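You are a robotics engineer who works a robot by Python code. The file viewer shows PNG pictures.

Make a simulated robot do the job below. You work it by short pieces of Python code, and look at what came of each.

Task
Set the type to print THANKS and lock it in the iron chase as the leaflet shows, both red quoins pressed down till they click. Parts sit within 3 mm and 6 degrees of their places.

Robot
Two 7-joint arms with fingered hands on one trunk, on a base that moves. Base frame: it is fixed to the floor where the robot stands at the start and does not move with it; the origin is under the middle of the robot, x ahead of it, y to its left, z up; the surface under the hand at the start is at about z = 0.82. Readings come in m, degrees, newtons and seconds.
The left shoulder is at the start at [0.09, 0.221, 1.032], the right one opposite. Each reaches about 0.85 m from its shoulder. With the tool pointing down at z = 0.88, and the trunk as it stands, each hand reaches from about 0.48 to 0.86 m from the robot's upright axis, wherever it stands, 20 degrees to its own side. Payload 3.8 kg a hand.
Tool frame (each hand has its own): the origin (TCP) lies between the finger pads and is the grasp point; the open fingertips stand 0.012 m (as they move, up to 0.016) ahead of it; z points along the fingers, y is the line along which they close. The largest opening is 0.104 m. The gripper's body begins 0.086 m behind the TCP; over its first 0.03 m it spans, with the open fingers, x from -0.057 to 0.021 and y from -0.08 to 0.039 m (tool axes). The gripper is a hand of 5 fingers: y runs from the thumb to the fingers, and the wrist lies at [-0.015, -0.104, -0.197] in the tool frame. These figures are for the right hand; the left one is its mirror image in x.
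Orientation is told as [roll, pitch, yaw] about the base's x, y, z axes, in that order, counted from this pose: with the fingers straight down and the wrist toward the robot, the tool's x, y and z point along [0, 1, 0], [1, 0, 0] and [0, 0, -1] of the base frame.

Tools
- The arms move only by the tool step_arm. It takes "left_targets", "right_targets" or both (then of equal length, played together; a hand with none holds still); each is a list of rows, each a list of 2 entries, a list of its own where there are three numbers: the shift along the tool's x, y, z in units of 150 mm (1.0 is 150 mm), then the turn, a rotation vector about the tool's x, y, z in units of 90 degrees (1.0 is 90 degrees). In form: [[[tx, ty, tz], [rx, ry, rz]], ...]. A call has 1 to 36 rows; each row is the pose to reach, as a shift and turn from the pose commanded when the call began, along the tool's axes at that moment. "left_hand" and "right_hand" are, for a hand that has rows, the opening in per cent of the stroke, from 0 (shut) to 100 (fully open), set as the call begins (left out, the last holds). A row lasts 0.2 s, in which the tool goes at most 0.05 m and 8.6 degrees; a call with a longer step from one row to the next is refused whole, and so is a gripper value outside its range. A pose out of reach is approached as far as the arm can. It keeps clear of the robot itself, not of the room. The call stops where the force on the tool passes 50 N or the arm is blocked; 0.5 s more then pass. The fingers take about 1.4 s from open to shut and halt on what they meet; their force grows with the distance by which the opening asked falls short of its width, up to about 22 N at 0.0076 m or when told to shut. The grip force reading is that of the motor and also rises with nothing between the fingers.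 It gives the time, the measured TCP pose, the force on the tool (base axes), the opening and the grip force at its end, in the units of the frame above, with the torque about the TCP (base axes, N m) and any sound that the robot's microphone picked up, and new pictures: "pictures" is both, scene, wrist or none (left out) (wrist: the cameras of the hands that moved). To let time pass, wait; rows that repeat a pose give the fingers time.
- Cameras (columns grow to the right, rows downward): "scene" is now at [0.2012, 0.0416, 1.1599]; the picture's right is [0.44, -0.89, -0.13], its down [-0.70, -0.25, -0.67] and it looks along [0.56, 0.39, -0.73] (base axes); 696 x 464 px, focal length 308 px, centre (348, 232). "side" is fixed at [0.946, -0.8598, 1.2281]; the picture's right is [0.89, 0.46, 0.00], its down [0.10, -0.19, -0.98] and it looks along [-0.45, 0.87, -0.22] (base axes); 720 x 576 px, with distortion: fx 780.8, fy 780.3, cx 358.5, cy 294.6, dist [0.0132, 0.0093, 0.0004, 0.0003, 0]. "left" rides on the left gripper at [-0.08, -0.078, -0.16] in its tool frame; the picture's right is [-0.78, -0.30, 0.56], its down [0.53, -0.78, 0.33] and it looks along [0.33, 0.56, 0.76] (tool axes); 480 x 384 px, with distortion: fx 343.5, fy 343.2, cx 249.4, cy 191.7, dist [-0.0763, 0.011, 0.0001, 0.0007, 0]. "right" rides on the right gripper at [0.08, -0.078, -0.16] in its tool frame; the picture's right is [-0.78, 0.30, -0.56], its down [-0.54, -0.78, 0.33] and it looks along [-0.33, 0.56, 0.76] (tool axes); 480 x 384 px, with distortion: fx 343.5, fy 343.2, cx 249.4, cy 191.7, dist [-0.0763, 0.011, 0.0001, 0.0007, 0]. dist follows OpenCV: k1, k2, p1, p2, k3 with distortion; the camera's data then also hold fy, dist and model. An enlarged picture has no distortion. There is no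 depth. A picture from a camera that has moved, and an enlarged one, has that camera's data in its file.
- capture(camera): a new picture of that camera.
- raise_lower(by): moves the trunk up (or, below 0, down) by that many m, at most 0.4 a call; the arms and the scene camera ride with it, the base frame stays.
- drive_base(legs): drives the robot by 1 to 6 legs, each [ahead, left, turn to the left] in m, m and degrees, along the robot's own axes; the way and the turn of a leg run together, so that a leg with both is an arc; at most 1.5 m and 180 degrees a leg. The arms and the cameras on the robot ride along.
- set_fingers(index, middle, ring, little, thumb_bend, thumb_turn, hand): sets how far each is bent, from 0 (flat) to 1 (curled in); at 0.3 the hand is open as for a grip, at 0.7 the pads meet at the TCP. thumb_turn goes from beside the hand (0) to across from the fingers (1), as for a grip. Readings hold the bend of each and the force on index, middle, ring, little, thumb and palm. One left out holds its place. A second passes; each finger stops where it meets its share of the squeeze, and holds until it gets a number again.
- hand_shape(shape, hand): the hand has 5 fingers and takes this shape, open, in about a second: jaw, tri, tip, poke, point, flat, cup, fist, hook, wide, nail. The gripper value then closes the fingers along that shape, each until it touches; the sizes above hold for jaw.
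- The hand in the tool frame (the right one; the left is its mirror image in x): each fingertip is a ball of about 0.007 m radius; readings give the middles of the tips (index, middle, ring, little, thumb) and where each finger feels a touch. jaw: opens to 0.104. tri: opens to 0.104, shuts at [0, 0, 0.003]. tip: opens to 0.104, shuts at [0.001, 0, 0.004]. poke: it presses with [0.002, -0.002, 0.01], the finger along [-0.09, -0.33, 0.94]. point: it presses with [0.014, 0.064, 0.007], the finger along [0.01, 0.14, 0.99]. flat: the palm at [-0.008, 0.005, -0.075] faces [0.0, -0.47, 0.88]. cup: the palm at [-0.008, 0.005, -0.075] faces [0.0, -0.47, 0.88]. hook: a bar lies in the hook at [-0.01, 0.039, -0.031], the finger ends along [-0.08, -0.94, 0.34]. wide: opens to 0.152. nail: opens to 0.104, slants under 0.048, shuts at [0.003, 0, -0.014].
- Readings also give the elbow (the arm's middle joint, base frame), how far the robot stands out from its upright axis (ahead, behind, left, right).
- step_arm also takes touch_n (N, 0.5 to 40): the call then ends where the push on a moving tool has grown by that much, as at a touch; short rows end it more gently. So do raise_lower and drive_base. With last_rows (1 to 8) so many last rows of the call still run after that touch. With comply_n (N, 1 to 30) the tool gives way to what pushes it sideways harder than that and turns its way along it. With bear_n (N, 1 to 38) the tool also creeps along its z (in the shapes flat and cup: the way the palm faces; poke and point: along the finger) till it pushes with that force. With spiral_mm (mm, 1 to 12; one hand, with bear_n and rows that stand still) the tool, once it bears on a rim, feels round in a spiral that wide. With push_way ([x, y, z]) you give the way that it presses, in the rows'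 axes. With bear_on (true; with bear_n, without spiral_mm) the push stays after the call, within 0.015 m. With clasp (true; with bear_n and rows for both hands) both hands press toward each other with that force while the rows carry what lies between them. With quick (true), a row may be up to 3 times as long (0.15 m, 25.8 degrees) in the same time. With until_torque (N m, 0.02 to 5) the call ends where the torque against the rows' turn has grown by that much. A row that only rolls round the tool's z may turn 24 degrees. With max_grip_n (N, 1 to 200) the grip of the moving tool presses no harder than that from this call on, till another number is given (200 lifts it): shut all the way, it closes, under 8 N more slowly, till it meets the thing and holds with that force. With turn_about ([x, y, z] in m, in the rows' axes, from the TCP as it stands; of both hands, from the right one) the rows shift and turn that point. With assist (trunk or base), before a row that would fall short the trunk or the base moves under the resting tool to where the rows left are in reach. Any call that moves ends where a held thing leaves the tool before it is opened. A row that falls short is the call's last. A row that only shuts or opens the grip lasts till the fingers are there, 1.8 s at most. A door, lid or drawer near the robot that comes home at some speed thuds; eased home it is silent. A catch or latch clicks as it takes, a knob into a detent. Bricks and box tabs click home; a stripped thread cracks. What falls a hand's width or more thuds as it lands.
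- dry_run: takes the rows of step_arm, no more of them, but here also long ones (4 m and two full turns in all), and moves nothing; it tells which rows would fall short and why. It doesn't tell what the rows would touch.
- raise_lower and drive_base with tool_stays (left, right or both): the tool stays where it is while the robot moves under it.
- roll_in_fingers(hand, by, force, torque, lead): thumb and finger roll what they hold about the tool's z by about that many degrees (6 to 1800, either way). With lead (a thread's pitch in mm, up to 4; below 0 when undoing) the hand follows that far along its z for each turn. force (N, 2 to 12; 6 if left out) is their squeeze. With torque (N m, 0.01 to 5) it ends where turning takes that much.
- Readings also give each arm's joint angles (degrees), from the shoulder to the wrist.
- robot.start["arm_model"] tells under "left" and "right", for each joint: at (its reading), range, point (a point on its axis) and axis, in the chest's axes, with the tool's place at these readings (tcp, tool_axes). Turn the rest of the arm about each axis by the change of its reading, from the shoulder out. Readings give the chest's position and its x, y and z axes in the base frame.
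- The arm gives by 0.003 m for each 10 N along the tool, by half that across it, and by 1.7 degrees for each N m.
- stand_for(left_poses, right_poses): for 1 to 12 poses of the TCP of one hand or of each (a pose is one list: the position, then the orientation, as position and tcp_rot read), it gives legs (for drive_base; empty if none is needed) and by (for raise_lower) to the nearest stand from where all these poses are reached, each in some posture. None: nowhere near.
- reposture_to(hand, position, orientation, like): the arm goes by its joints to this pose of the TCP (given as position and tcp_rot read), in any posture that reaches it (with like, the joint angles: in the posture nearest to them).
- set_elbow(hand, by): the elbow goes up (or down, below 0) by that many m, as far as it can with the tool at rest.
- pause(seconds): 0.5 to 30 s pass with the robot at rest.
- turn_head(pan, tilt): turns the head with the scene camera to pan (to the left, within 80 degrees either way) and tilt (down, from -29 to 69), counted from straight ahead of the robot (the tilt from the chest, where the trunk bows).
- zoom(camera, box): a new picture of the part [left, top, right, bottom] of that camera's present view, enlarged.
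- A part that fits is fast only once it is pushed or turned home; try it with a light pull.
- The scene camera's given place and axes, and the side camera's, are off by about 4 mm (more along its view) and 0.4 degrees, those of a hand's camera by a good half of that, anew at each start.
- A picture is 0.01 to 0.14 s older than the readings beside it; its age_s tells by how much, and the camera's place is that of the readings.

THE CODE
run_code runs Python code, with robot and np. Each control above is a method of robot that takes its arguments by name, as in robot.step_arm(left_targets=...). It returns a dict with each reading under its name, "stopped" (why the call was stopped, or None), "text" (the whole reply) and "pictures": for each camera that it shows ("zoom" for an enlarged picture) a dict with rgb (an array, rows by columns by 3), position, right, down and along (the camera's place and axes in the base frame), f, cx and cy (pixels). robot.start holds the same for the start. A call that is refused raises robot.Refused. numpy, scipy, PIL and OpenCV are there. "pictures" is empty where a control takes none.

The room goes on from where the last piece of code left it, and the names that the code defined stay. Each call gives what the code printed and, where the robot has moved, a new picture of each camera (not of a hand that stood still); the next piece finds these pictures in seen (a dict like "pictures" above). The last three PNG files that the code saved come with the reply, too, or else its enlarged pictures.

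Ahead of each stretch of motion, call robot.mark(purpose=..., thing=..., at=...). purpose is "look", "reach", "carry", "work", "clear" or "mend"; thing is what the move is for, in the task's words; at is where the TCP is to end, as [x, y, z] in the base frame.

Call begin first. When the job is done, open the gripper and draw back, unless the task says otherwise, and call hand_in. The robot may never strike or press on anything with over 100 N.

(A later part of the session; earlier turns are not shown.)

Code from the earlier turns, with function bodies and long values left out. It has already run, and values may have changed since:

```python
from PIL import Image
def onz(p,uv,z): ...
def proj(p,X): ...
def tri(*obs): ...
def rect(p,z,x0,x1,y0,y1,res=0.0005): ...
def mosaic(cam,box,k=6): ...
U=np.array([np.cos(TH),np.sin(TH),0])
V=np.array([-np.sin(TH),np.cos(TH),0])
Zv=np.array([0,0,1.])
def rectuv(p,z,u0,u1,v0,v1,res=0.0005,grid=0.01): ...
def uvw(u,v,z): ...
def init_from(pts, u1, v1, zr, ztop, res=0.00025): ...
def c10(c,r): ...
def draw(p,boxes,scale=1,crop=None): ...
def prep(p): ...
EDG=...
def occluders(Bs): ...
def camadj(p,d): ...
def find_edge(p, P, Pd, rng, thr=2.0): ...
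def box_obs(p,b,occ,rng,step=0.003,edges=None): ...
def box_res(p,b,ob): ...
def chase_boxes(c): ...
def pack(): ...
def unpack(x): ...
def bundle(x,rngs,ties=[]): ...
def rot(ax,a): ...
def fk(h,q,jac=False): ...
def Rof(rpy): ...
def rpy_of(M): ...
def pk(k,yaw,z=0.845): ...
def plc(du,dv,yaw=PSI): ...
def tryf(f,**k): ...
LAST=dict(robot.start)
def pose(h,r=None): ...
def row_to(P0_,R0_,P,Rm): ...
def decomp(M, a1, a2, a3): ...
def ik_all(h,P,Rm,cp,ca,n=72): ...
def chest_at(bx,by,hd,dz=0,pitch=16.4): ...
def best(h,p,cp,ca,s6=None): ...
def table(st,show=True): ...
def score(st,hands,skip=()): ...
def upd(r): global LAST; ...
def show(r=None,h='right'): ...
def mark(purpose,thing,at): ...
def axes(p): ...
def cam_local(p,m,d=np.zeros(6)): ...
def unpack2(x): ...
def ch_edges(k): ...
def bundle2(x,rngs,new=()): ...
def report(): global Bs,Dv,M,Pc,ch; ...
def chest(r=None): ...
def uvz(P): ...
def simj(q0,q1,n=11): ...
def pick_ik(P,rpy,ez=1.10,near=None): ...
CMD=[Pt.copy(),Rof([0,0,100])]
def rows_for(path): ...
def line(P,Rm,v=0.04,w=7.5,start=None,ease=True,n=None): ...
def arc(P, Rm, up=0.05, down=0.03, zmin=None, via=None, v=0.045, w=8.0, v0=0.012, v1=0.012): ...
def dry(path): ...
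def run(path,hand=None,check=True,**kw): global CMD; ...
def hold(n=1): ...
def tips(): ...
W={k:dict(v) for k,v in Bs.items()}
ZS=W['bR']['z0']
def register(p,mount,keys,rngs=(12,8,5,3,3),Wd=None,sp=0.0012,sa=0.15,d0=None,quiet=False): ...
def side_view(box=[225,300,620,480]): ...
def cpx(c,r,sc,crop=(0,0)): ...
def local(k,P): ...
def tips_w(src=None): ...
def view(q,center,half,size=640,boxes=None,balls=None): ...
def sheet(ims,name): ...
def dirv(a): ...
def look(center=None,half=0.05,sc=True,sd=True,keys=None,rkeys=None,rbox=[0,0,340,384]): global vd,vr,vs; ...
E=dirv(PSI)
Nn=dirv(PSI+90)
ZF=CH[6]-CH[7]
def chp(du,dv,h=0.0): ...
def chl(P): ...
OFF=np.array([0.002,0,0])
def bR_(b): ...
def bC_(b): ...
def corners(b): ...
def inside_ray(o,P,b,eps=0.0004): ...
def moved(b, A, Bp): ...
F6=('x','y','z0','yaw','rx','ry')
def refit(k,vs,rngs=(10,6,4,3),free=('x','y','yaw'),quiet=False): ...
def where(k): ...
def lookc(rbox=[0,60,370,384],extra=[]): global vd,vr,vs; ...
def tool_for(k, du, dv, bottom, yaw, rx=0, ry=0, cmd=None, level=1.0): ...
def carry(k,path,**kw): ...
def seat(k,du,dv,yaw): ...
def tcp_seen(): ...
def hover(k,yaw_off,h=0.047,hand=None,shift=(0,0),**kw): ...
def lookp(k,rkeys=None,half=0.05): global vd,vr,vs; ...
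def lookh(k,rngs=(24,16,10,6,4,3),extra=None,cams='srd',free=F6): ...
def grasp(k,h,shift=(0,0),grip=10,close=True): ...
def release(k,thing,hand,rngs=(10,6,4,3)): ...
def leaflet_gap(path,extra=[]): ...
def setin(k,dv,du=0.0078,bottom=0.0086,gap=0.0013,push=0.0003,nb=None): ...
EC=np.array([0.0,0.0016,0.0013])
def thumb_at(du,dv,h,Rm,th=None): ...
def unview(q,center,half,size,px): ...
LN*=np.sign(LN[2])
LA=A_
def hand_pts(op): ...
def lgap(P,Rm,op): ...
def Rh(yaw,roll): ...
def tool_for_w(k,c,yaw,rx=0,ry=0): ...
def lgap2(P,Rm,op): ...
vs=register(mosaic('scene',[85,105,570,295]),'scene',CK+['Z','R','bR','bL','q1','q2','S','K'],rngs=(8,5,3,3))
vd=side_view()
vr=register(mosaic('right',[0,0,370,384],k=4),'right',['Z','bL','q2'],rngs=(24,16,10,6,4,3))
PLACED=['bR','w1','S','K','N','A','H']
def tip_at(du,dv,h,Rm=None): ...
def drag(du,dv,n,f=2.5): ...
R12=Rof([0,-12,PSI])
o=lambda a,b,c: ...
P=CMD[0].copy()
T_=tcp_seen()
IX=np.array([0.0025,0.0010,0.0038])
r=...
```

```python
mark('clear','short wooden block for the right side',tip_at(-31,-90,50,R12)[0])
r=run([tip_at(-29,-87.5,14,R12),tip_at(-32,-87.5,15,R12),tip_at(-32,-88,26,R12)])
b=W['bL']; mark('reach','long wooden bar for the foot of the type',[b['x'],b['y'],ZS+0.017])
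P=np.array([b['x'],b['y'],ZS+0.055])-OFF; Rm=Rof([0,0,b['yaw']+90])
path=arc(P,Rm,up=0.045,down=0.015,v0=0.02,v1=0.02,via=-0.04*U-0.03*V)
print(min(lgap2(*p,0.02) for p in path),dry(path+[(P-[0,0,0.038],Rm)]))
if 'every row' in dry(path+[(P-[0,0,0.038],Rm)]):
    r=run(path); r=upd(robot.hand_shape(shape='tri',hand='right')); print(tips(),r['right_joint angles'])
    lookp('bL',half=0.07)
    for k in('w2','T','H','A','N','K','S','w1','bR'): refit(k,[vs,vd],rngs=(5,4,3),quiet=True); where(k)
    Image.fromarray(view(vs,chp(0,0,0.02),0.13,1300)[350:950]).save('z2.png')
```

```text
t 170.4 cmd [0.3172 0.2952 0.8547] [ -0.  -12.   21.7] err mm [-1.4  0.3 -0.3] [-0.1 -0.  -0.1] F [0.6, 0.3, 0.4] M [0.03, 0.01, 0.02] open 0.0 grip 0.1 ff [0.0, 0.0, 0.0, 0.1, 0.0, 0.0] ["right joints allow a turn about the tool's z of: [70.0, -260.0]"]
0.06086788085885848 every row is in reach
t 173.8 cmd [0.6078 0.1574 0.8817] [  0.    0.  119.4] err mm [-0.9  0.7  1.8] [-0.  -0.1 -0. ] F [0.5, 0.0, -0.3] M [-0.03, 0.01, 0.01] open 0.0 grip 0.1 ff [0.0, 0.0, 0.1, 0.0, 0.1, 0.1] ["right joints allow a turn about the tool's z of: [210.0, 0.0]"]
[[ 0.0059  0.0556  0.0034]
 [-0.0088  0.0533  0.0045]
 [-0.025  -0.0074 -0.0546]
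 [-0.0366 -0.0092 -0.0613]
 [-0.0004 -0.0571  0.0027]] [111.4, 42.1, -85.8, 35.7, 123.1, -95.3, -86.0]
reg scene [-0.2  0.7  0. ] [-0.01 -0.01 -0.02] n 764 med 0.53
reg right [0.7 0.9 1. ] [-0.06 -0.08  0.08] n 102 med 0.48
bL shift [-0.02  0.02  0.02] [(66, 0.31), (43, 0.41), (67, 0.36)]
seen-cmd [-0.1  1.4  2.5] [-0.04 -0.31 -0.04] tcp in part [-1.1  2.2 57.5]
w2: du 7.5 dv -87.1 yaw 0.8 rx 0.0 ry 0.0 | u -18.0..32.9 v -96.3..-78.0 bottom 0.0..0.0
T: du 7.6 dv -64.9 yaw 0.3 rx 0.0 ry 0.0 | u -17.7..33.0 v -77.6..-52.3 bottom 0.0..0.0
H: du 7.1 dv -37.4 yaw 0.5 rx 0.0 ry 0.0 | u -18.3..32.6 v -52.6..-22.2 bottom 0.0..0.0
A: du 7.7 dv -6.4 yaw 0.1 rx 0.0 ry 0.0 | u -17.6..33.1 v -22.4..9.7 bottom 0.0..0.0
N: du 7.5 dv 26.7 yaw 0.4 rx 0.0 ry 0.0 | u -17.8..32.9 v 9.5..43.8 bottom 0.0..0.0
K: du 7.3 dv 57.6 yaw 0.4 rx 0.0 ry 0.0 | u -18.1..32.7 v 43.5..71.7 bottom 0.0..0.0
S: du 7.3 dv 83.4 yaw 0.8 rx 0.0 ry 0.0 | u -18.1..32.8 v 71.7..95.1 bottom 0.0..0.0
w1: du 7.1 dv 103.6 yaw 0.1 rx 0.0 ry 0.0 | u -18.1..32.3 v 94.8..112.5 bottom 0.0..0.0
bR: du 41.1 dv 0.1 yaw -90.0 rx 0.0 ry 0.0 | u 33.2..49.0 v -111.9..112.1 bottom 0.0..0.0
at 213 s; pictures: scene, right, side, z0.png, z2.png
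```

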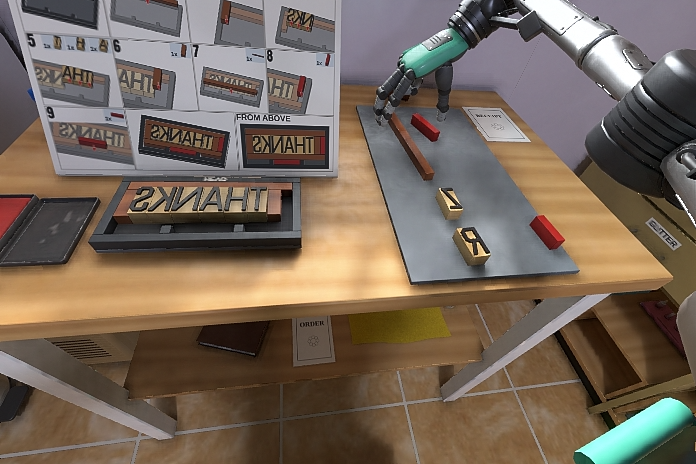

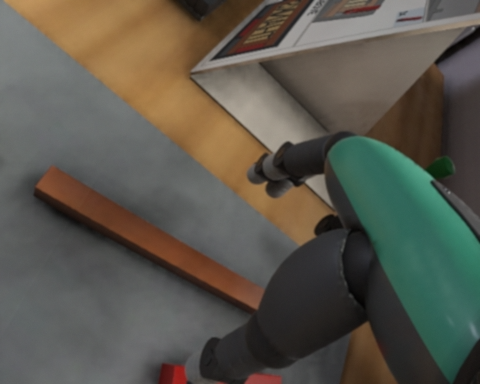

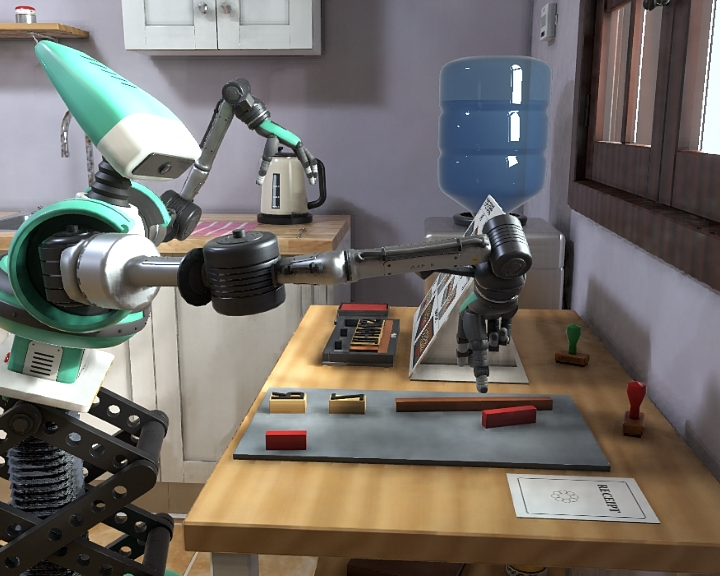

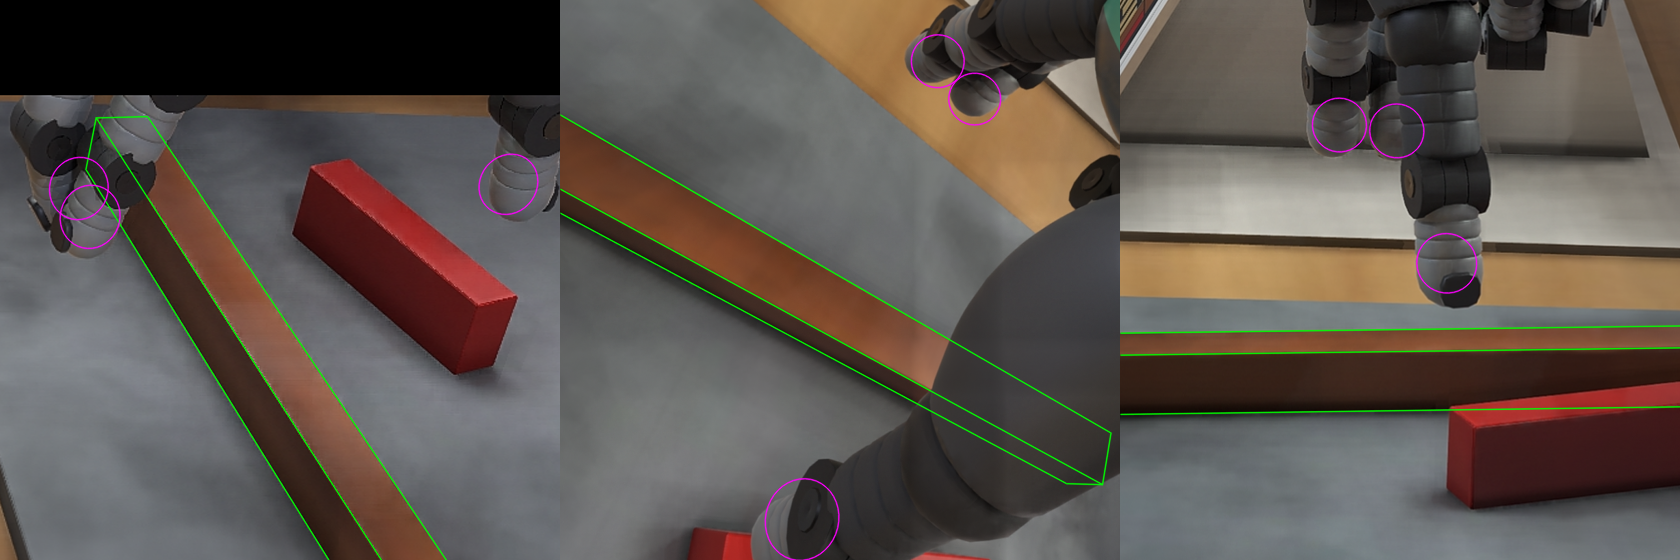

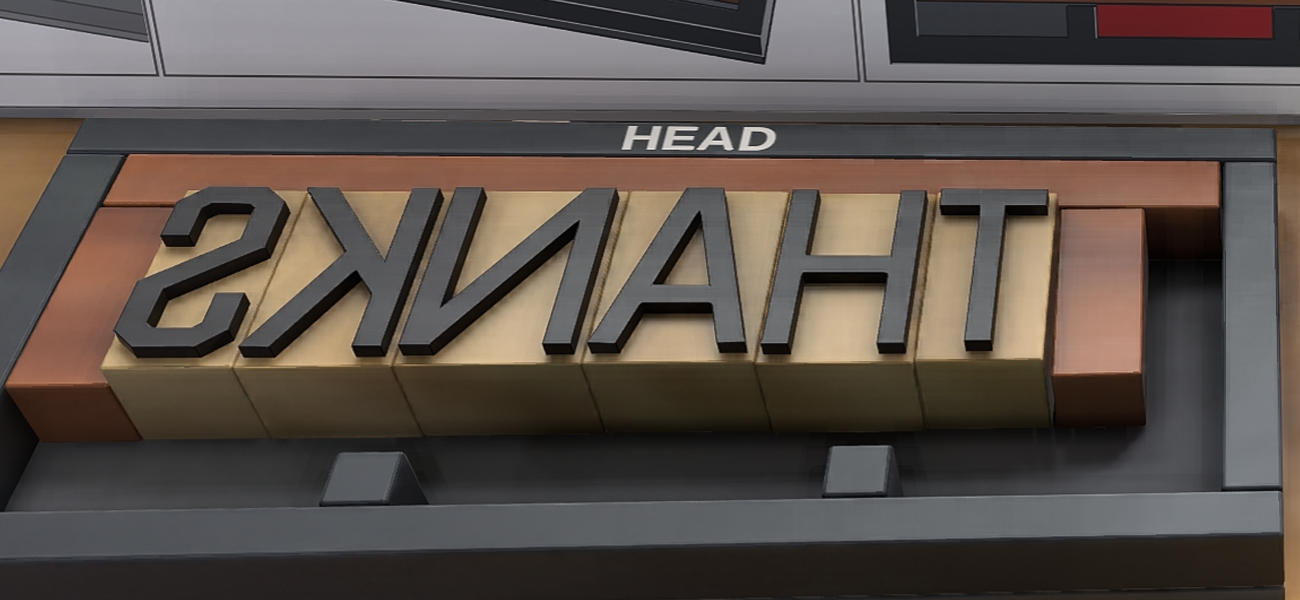

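```python
import inspect
print(CMD[0], rpy_of(CMD[1]))
for k,v in W.items(): print(k,{a:(round(b,4) if isinstance(b,float) else b) for a,b in v.items()})
```

```text
[0.6078 0.1574 0.8817] [  0.       0.     119.4291]
T {'rx': 0.0, 'ry': 0.0, 'x': np.float64(0.3463), 'y': np.float64(0.3359), 'yaw': np.float64(22.0034), 'L': np.float64(0.0506), 'W': np.float64(0.025), 'z0': np.float64(0.8265), 'h': np.float64(0.0198)}
A {'rx': 0.0, 'ry': 0.0, 'x': np.float64(0.3247), 'y': np.float64(0.3903), 'yaw': np.float64(21.8322), 'L': np.float64(0.0506), 'W': np.float64(0.032), 'z0': np.float64(0.8265), 'h': np.float64(0.0198)}
K {'rx': 0.0, 'ry': 0.0, 'x': np.float64(0.3006), 'y': np.float64(0.4496), 'yaw': np.float64(22.0992), 'L': np.float64(0.0506), 'W': np.float64(0.0278), 'z0': np.float64(0.8265), 'h': np.float64(0.0198)}
H {'rx': 0.0, 'ry': 0.0, 'x': np.float64(0.3356), 'y': np.float64(0.3613), 'yaw': np.float64(22.229), 'L': np.float64(0.0507), 'W': np.float64(0.0299), 'z0': np.float64(0.8265), 'h': np.float64(0.0198)}
Z {'x': np.float64(0.4529), 'y': np.float64(0.0671), 'yaw': np.float64(23.0845), 'L': np.float64(0.0507), 'W': np.float64(0.0215), 'z0': np.float64(0.8267), 'h': np.float64(0.0198)}
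R {'x': np.float64(0.3743), 'y': np.float64(0.0343), 'yaw': np.float64(25.7919), 'L': np.float64(0.0506), 'W': np.float64(0.025), 'z0': np.float64(0.8267), 'h': np.float64(0.0198)}
N {'rx': 0.0, 'ry': 0.0, 'x': np.float64(0.3123), 'y': np.float64(0.421), 'yaw': np.float64(22.0612), 'L': np.float64(0.0505), 'W': np.float64(0.034), 'z0': np.float64(0.8265), 'h': np.float64(0.0198)}
S {'rx': 0.0, 'ry': 0.0, 'x': np.float64(0.2912), 'y': np.float64(0.4736), 'yaw': np.float64(22.5382), 'L': np.float64(0.0506), 'W': np.float64(0.0227), 'z0': np.float64(0.8265), 'h': np.float64(0.0198)}
q1 {'x': np.float64(0.444), 'y': np.float64(-0.0815), 'yaw': np.float64(28.4042), 'L': np.float64(0.0503), 'W': np.float64(0.0136), 'z0': np.float64(0.8267), 'h': np.float64(0.0206)}
q2 {'x': np.float64(0.671), 'y': np.float64(0.1268), 'yaw': np.float64(43.2112), 'L': np.float64(0.0745), 'W': np.float64(0.0137), 'z0': np.float64(0.8267), 'h': np.float64(0.0206)}
w1 {'rx': 0.0, 'ry': 0.0, 'x': np.float64(0.2835), 'y': np.float64(0.4923), 'yaw': np.float64(21.7513), 'L': np.float64(0.0505), 'W': np.float64(0.0177), 'z0': np.float64(0.8265), 'h': np.float64(0.0156)}
w2 {'rx': 0.0, 'ry': 0.0, 'x': np.float64(0.3543), 'y': np.float64(0.3152), 'yaw': np.float64(22.4616), 'L': np.float64(0.0506), 'W': 0.0177, 'z0': np.float64(0.8265), 'h': 0.0156}
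bL {'rx': 0.0, 'ry': 0.0, 'x': np.float64(0.6098), 'y': np.float64(0.1575), 'yaw': np.float64(29.4506), 'L': np.float64(0.2239), 'W': np.float64(0.0157), 'z0': np.float64(0.8267), 'h': np.float64(0.0156)}
bR {'rx': 0.0, 'ry': 0.0, 'x': np.float64(0.3533), 'y': np.float64(0.4086), 'yaw': np.float64(-68.3386), 'L': np.float64(0.224), 'W': np.float64(0.0157), 'z0': np.float64(0.8265), 'h': np.float64(0.0156)}
cH {'x': np.float64(0.3665), 'y': np.float64(0.4138), 'yaw': np.float64(21.6888), 'L': np.float64(0.0113), 'W': np.float64(0.2488), 'z0': np.float64(0.8265), 'h': np.float64(0.0156)}
cF {'x': np.float64(0.2638), 'y': np.float64(0.373), 'yaw': np.float64(21.6888), 'L': np.float64(0.0113), 'W': np.float64(0.2488), 'z0': np.float64(0.8265), 'h': np.float64(0.0156)}
cL {'x': np.float64(0.2713), 'y': np.float64(0.5037), 'yaw': np.float64(21.6888), 'L': np.float64(0.0992), 'W': np.float64(0.0113), 'z0': np.float64(0.8265), 'h': np.float64(0.0156)}
cR {'x': np.float64(0.359), 'y': np.float64(0.2831), 'yaw': np.float64(21.6888), 'L': np.float64(0.0992), 'W': np.float64(0.0113), 'z0': np.float64(0.8265), 'h': np.float64(0.0156)}
lL {'x': np.float64(0.259), 'y': np.float64(0.4185), 'yaw': np.float64(21.6888), 'L': np.float64(0.0133), 'W': np.float64(0.0115), 'z0': np.float64(0.8265), 'h': np.float64(0.0156)}
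lR {'x': np.float64(0.2915), 'y': np.float64(0.3366), 'yaw': np.float64(21.6888), 'L': np.float64(0.0133), 'W': np.float64(0.0115), 'z0': np.float64(0.8265), 'h': np.float64(0.0156)}
at 213 s; pictures: none, as the robot has not moved
```

```python
from PIL import Image
a=robot.capture(camera='scene')['pictures']['scene']; b=robot.capture(camera='right')['pictures']['right']; c=robot.capture(camera='side')['pictures']['side']
Image.fromarray(a['rgb']).resize((1392,928),Image.BICUBIC).save('a.png'); Image.fromarray(b['rgb']).resize((960,768),Image.BICUBIC).save('b.png'); Image.fromarray(c['rgb']).save('c.png')
print(OFF,EC,U,V,E,Nn)
print({k:v for k,v in LAST.items() if k.startswith('right')})
```

```text
[0.002 0.    0.   ] [0.     0.0016 0.0013] [0.9205 0.3907 0.    ] [-0.3907  0.9205  0.    ] [0.9292 0.3696 0.    ] [-0.3696  0.9292  0.    ]
{'right_position': [0.607, 0.158, 0.8833], 'right_tcp_rot': [-0.2, 0.1, 119.3], 'right_wrist_force': [-0.4, -0.7, 0.2], 'right_moment': [0.02, 0.01, 0.02], 'right_opening': 0.0938, 'right_gripper_force': 0.1, 'right_shape': 'tri', 'right_bend': [0.33, 0.34, 0.95, 0.96, 0.34, 0.98], 'right_finger forces': [0.1, 0.0, 0.0, 0.0, 0.0, 0.1], 'right_fingertips': [[0.0059, 0.0556, 0.0034], [-0.0088, 0.0533, 0.0045], [-0.025, -0.0074, -0.0546], [-0.0366, -0.0092, -0.0613], [-0.0004, -0.0571, 0.0027]], 'right_joint angles': [111.4, 42.1, -85.8, 35.7, 123.1, -95.3, -86.0], 'right_elbow': [0.3738, -0.0608, 1.0427], "right joints allow a turn about the tool's z of": [210.0, 0.0], 'right_mean force': [0.05, -0.01, -0.25], 'right_touch': [[0.0061, 0.0066, 0.0024], None, None, None, None]}
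at 217 s; pictures: a.png, b.png, c.png
```

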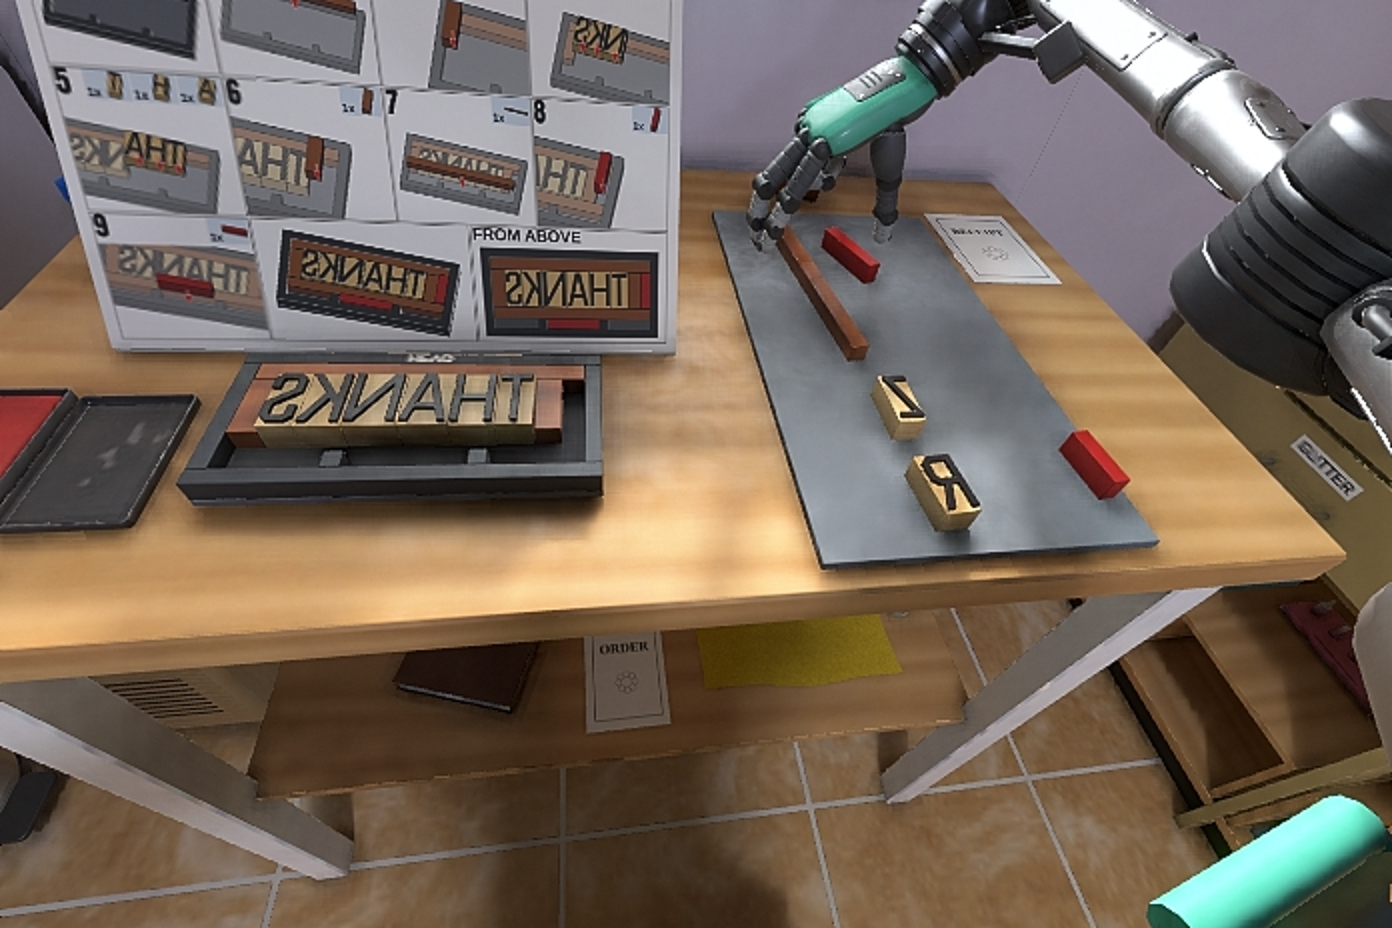

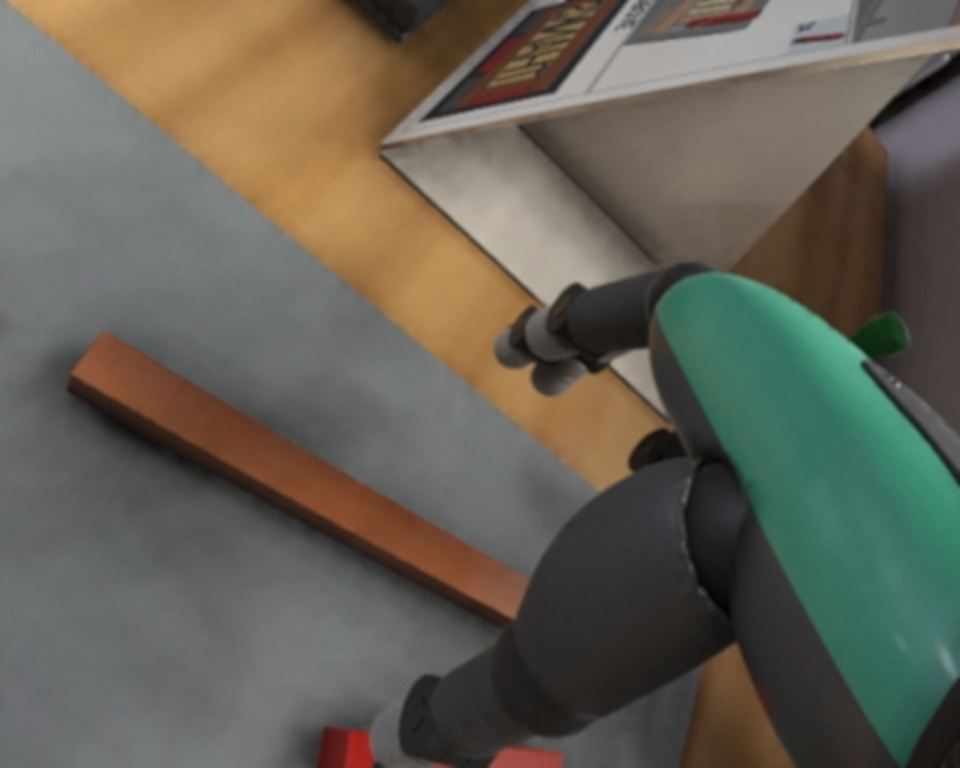

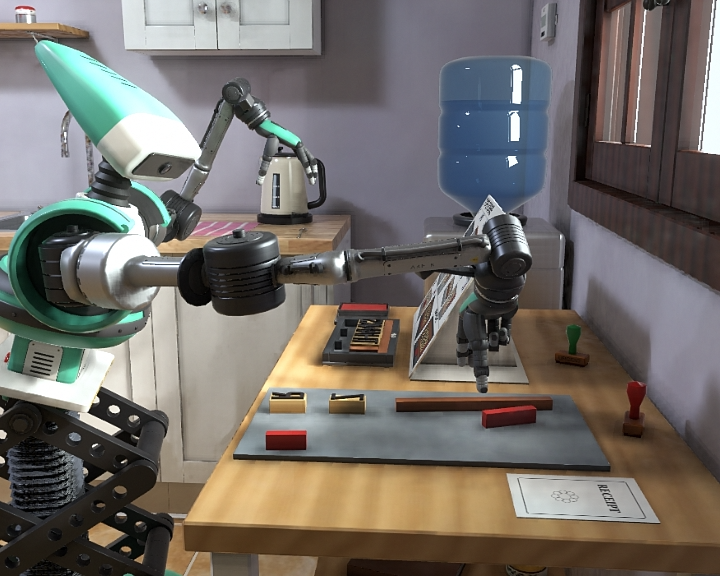

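```python
b=W['bL']; T_=tcp_seen()
P=CMD[0]+(np.array([b['x'],b['y'],0])-T_[0])*[1,1,0]; P[2]=ZS+0.017
# three-finger grip is centred 1 mm toward the middle finger: keep the present offset along the bar
print(P, local('bL',P+(T_[0]-CMD[0]))*1000)
mark('reach','second long bar',P)
r=run(line(P,CMD[1],n=6),hand=30)
print(tips()[[0,1,4]])
lookp('bL')
```

```text
[0.6099 0.1561 0.8437] [[ 0.      0.     19.5478]]
t 219.8 cmd [0.6099 0.1561 0.8437] [  0.    0.  119.4] err mm [-0.9  0.7  0.8] [ 0.  -0.2 -0.1] F [-0.2, 0.0, -0.6] M [0.01, 0.0, 0.01] open 0.0297 grip 0.0 ff [0.0, 0.0, 0.0, 0.1, 0.1, 0.1] ["right joints allow a turn about the tool's z of: [210.0, -10.0]"]
[[ 0.0089  0.0212  0.0037]
 [-0.0094  0.0233  0.0037]
 [ 0.0006 -0.0218  0.003 ]]
reg scene [-0.2  0.8 -0.1] [-0.02 -0.01 -0.03] n 787 med 0.46
reg right [ 2.7 -1.   0.9] [-0.04 -0.05 -0.04] n 97 med 0.59
bL shift [ 0.    0.03 -0.01] [(60, 0.32), (51, 0.49), (65, 0.45)]
seen-cmd [ 2.  -0.5  1.7] [-0.03 -0.27 -0.17] tcp in part [ 0.9 -2.7 18.7]
at 220 s; pictures: scene, right, side, z0.png
```

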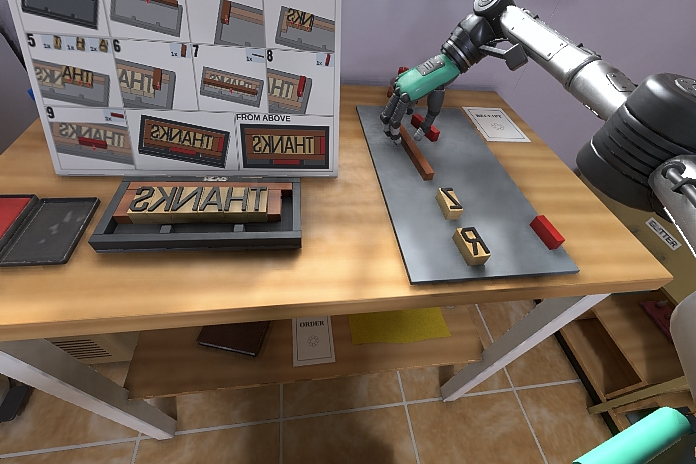

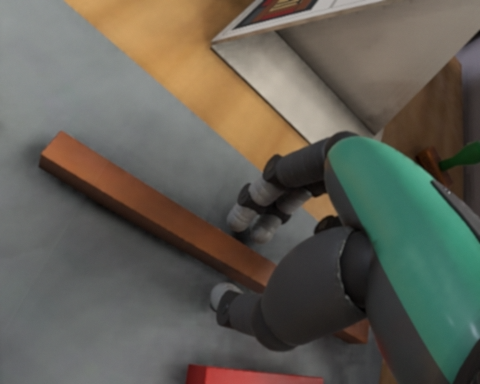

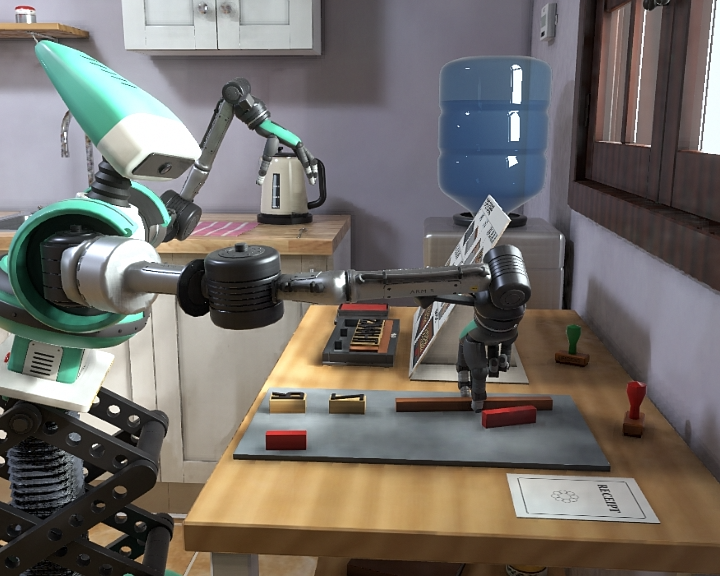

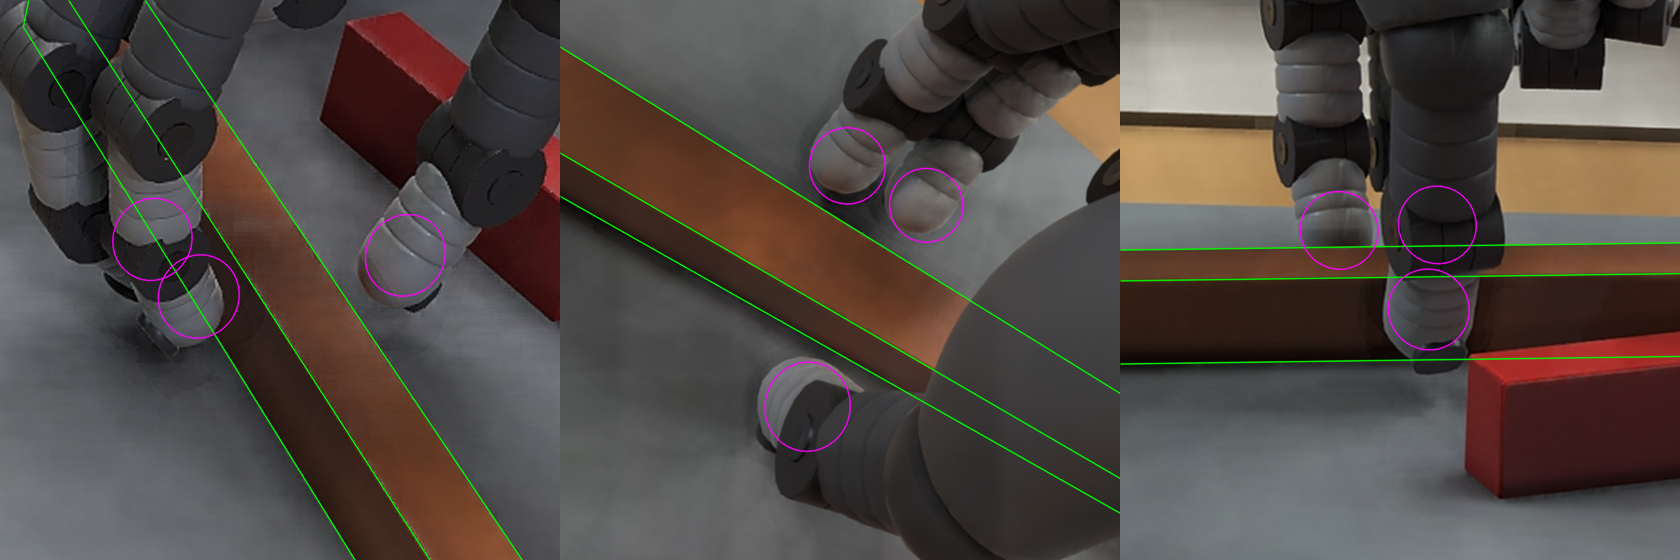

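```python
P=CMD[0]+0.0015*dirv(W['bL']['yaw']+90)-[0,0,0.0012]
r=run([(P,CMD[1])]*3,hand=0,max_grip_n=10); print(tips()[[0,1,4]], LAST['right_touch'])
lookp('bL')
```

```text
t 220.9 cmd [0.6091 0.1574 0.8425] [  0.    0.  119.4] err mm [-1.7 -0.9  0.5] [ 0.  -0.2 -0.1] F [0.7, -0.7, 0.3] M [0.05, 0.0, 0.01] open 0.0112 grip 10.3 ff [3.1, 2.1, 0.1, 0.0, 5.2, 0.0] ["right joints allow a turn about the tool's z of: [210.0, 0.0]"]
[[ 0.0097  0.0118  0.0032]
 [-0.0073  0.0133  0.0041]
 [ 0.0002 -0.0157  0.0024]] [[0.0099, 0.007, 0.0046], [-0.0093, 0.0065, 0.0038], None, None, [-0.0002, -0.0084, 0.0035]]
reg scene [-0.6  0.8  0.1] [-0.02 -0.04 -0.02] n 786 med 0.45
reg right [1.  1.4 2.3] [-0.02  0.06 -0.29] n 77 med 0.49
bL shift [ 0.34 -0.57  0.44] [(49, 0.97), (50, 1.62), (65, 0.54)]
seen-cmd [-0.4  0.3  2.7] [-0.01 -0.17 -0.42] tcp in part [-0.8  1.3 18.5]
at 221 s; pictures: scene, right, side, z0.png
```

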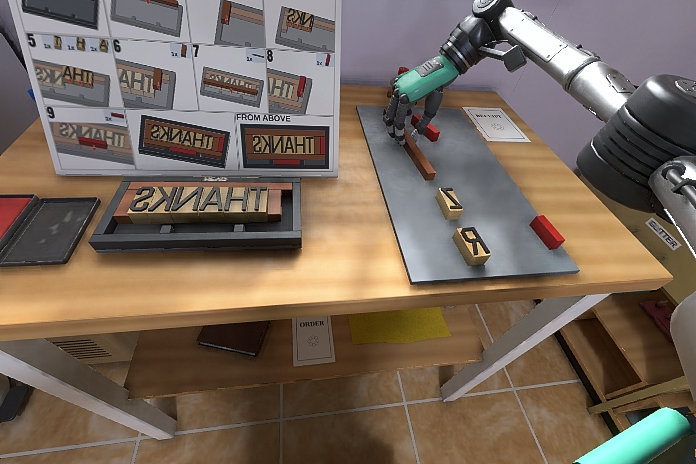

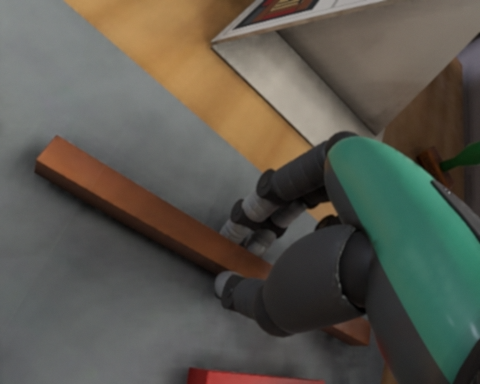

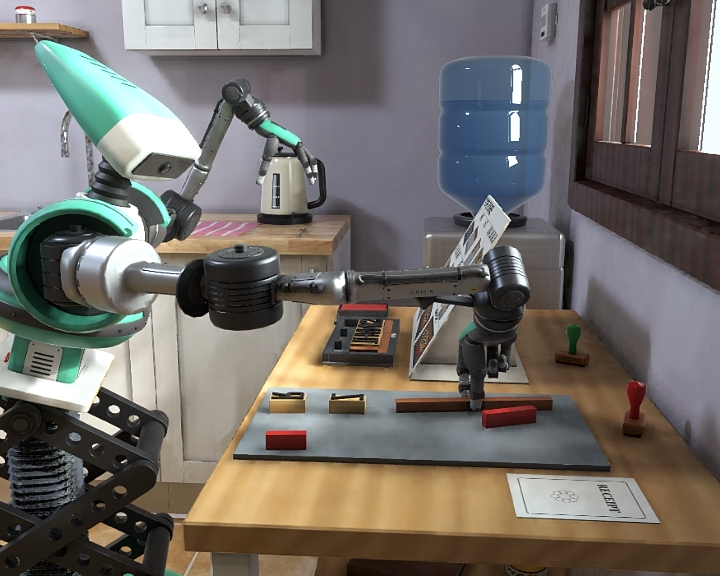

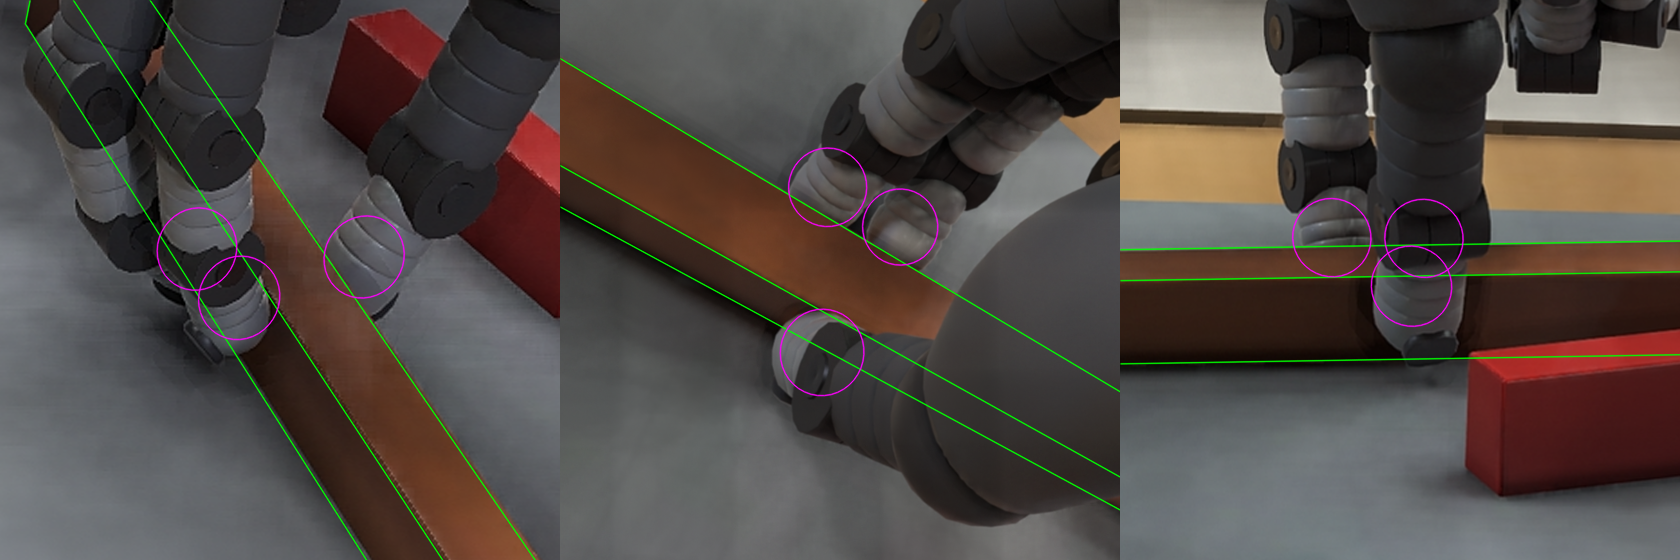

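```python
refit('bL',[vs,vr,vd],rngs=(8,5,3),free=F6); print({a:round(float(v),4) for a,v in W['bL'].items()})
def bar_gap(k,path):
    g=9; zs=[]
    for P,Rm in path:
        b=moved(W[k],(CMD[0]+OFF,CMD[1]),(P+OFF,Rm)); C=corners(b)
        X=np.concatenate([C[i]+np.outer(np.linspace(0,1,12),C[j]-C[i]) for i,j,_ in EDG])
        dp=(X-LA)@LN; dv=-0.190-chl(X)[:,1]
        gg=np.hypot(dp.clip(0),dv.clip(0)).min(); zs.append((round(gg*1000),round((C[:,2].min()-ZF)*1000),round(lgap2(P,Rm,0.02)*1000)))
    return zs
Pt,Rt=tool_for('bL',-0.026,0,0.034,-90,level=0.0); print(Pt,rpy_of(Rt))
for via in (0.0,0.03,0.05):
    path=arc(Pt,Rt,up=0.055,down=0.02,via=-via*U); print(via,len(path),dry(path)); print(bar_gap('bL',path))
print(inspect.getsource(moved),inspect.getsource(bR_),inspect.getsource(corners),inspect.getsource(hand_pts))
```

```text
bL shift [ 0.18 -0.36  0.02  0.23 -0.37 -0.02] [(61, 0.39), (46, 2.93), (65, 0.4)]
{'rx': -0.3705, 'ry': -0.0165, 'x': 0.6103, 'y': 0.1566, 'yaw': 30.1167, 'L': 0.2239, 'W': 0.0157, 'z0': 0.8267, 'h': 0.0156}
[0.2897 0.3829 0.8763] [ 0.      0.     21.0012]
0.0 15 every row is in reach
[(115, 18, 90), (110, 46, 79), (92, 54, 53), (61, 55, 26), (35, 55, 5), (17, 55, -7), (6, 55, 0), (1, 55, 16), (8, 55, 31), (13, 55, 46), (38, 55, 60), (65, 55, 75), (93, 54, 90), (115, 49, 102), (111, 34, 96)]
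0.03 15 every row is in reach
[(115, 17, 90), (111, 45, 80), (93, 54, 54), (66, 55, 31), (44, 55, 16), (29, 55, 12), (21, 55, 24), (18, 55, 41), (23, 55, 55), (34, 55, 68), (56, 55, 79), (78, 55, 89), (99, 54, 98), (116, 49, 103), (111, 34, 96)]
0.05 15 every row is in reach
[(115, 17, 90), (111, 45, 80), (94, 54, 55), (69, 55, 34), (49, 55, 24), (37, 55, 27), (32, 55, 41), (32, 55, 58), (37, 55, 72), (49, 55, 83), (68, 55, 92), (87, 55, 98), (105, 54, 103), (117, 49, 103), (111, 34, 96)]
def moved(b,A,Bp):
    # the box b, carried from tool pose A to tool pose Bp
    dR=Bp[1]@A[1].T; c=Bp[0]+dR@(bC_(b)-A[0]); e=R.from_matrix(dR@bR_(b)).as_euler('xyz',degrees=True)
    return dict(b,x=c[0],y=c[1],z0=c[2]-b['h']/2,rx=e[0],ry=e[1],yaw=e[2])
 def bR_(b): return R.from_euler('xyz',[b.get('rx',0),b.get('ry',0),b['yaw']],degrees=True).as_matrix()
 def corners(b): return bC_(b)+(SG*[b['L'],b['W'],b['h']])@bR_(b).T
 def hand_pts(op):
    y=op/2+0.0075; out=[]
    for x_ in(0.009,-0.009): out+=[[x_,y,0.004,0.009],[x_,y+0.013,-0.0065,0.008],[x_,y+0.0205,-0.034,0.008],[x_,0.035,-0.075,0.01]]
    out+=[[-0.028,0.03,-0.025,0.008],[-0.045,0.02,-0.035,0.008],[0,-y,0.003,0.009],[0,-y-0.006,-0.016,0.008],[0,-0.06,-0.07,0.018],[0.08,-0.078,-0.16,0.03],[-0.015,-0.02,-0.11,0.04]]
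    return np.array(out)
at 221 s; pictures: scene, side
```

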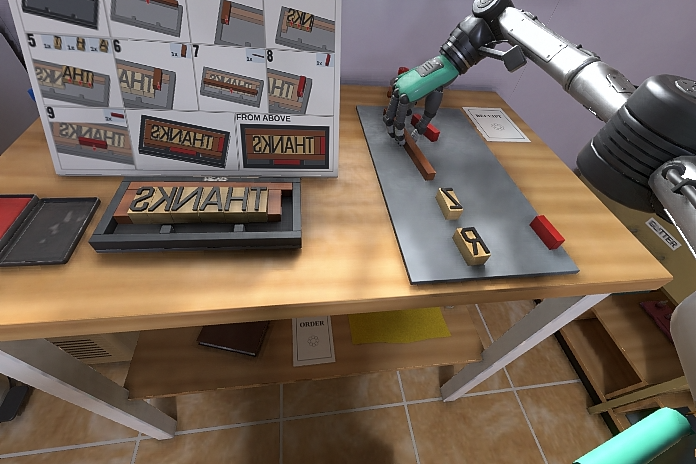

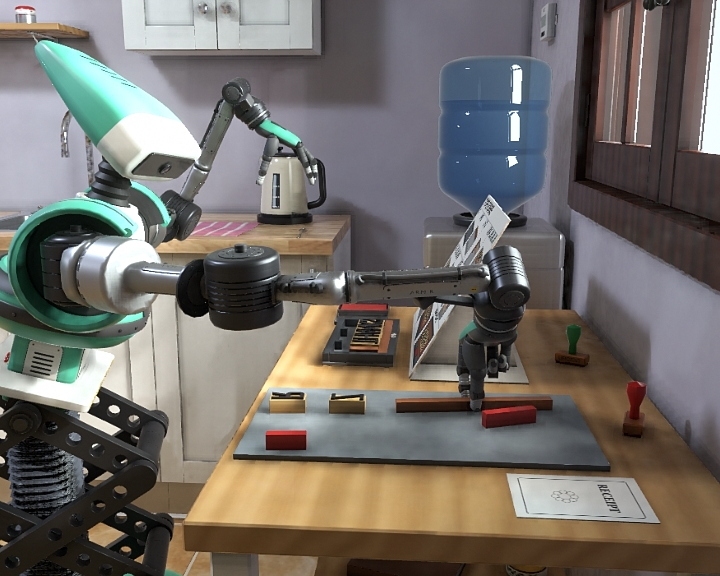

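```python
Pt,Rt=tool_for('bL',-0.0265,0,0.030,-90,level=0.0)
path=arc(Pt,Rt,up=0.055,down=0.02,via=-0.055*U)
mark('carry','second long bar',Pt)
r=carry('bL',path); print(tips()[[0,1,4]],LAST['right_touch'])
lookh('bL',extra=PLACED+['w2'])
def ends(k,half=0.022,size=520,name='z1.png',qs=None):
    b=W[k]; ax=bR_(b)[:,0]; out=[]
    ims=[view(q,bC_(b)+s*ax*b['L']/2,half,size,boxes=[b]) for q in (qs or (vs,vr)) for s in(-1,1)]
    Image.fromarray(np.vstack([np.hstack(ims[:2]),np.hstack(ims[2:])])).save(name)
ends('bL')
```

```text
t 224.5 cmd [0.2892 0.3827 0.8723] [ 0.  0. 21.] err mm [-2.  -0.9  1.7] [-0.2  0.2  0.2] F [-0.7, 0.1, 0.1] M [0.0, -0.02, -0.03] open 0.011 grip 10.3 ff [5.6, 3.9, 0.0, 0.1, 9.5, 0.1] ["right joints allow a turn about the tool's z of: [100.0, -230.0]"]
[[ 0.0088  0.0108  0.0038]
 [-0.0082  0.0119  0.0044]
 [ 0.0002 -0.0157  0.0024]] [[0.0086, 0.0057, 0.0044], [-0.0092, 0.0073, 0.0042], None, None, [-0.0003, -0.0091, 0.003]]
reg scene [-0.5  0.5 -0.6] [ 0.01 -0.09 -0.04] n 517 med 0.47
reg right [0.9 1.4 0.3] [-0.13 -0.03  0.13] n 227 med 0.62
bL shift [-2.02 -0.98  0.75  1.43 -1.4   0.43] [(69, 0.34), (45, 0.82), (68, 0.61)]
bL: du -28.7 dv -0.2 yaw -88.6 rx -1.8 ry 0.4 | u -39.6..-17.8 v -112.3..112.0 bottom 29.7..31.8
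seen-cmd [-0.9  0.4  2.2] tcp in chase [-28.8   0.3  48. ]
at 225 s; pictures: scene, right, side, z0.png, z1.png
```

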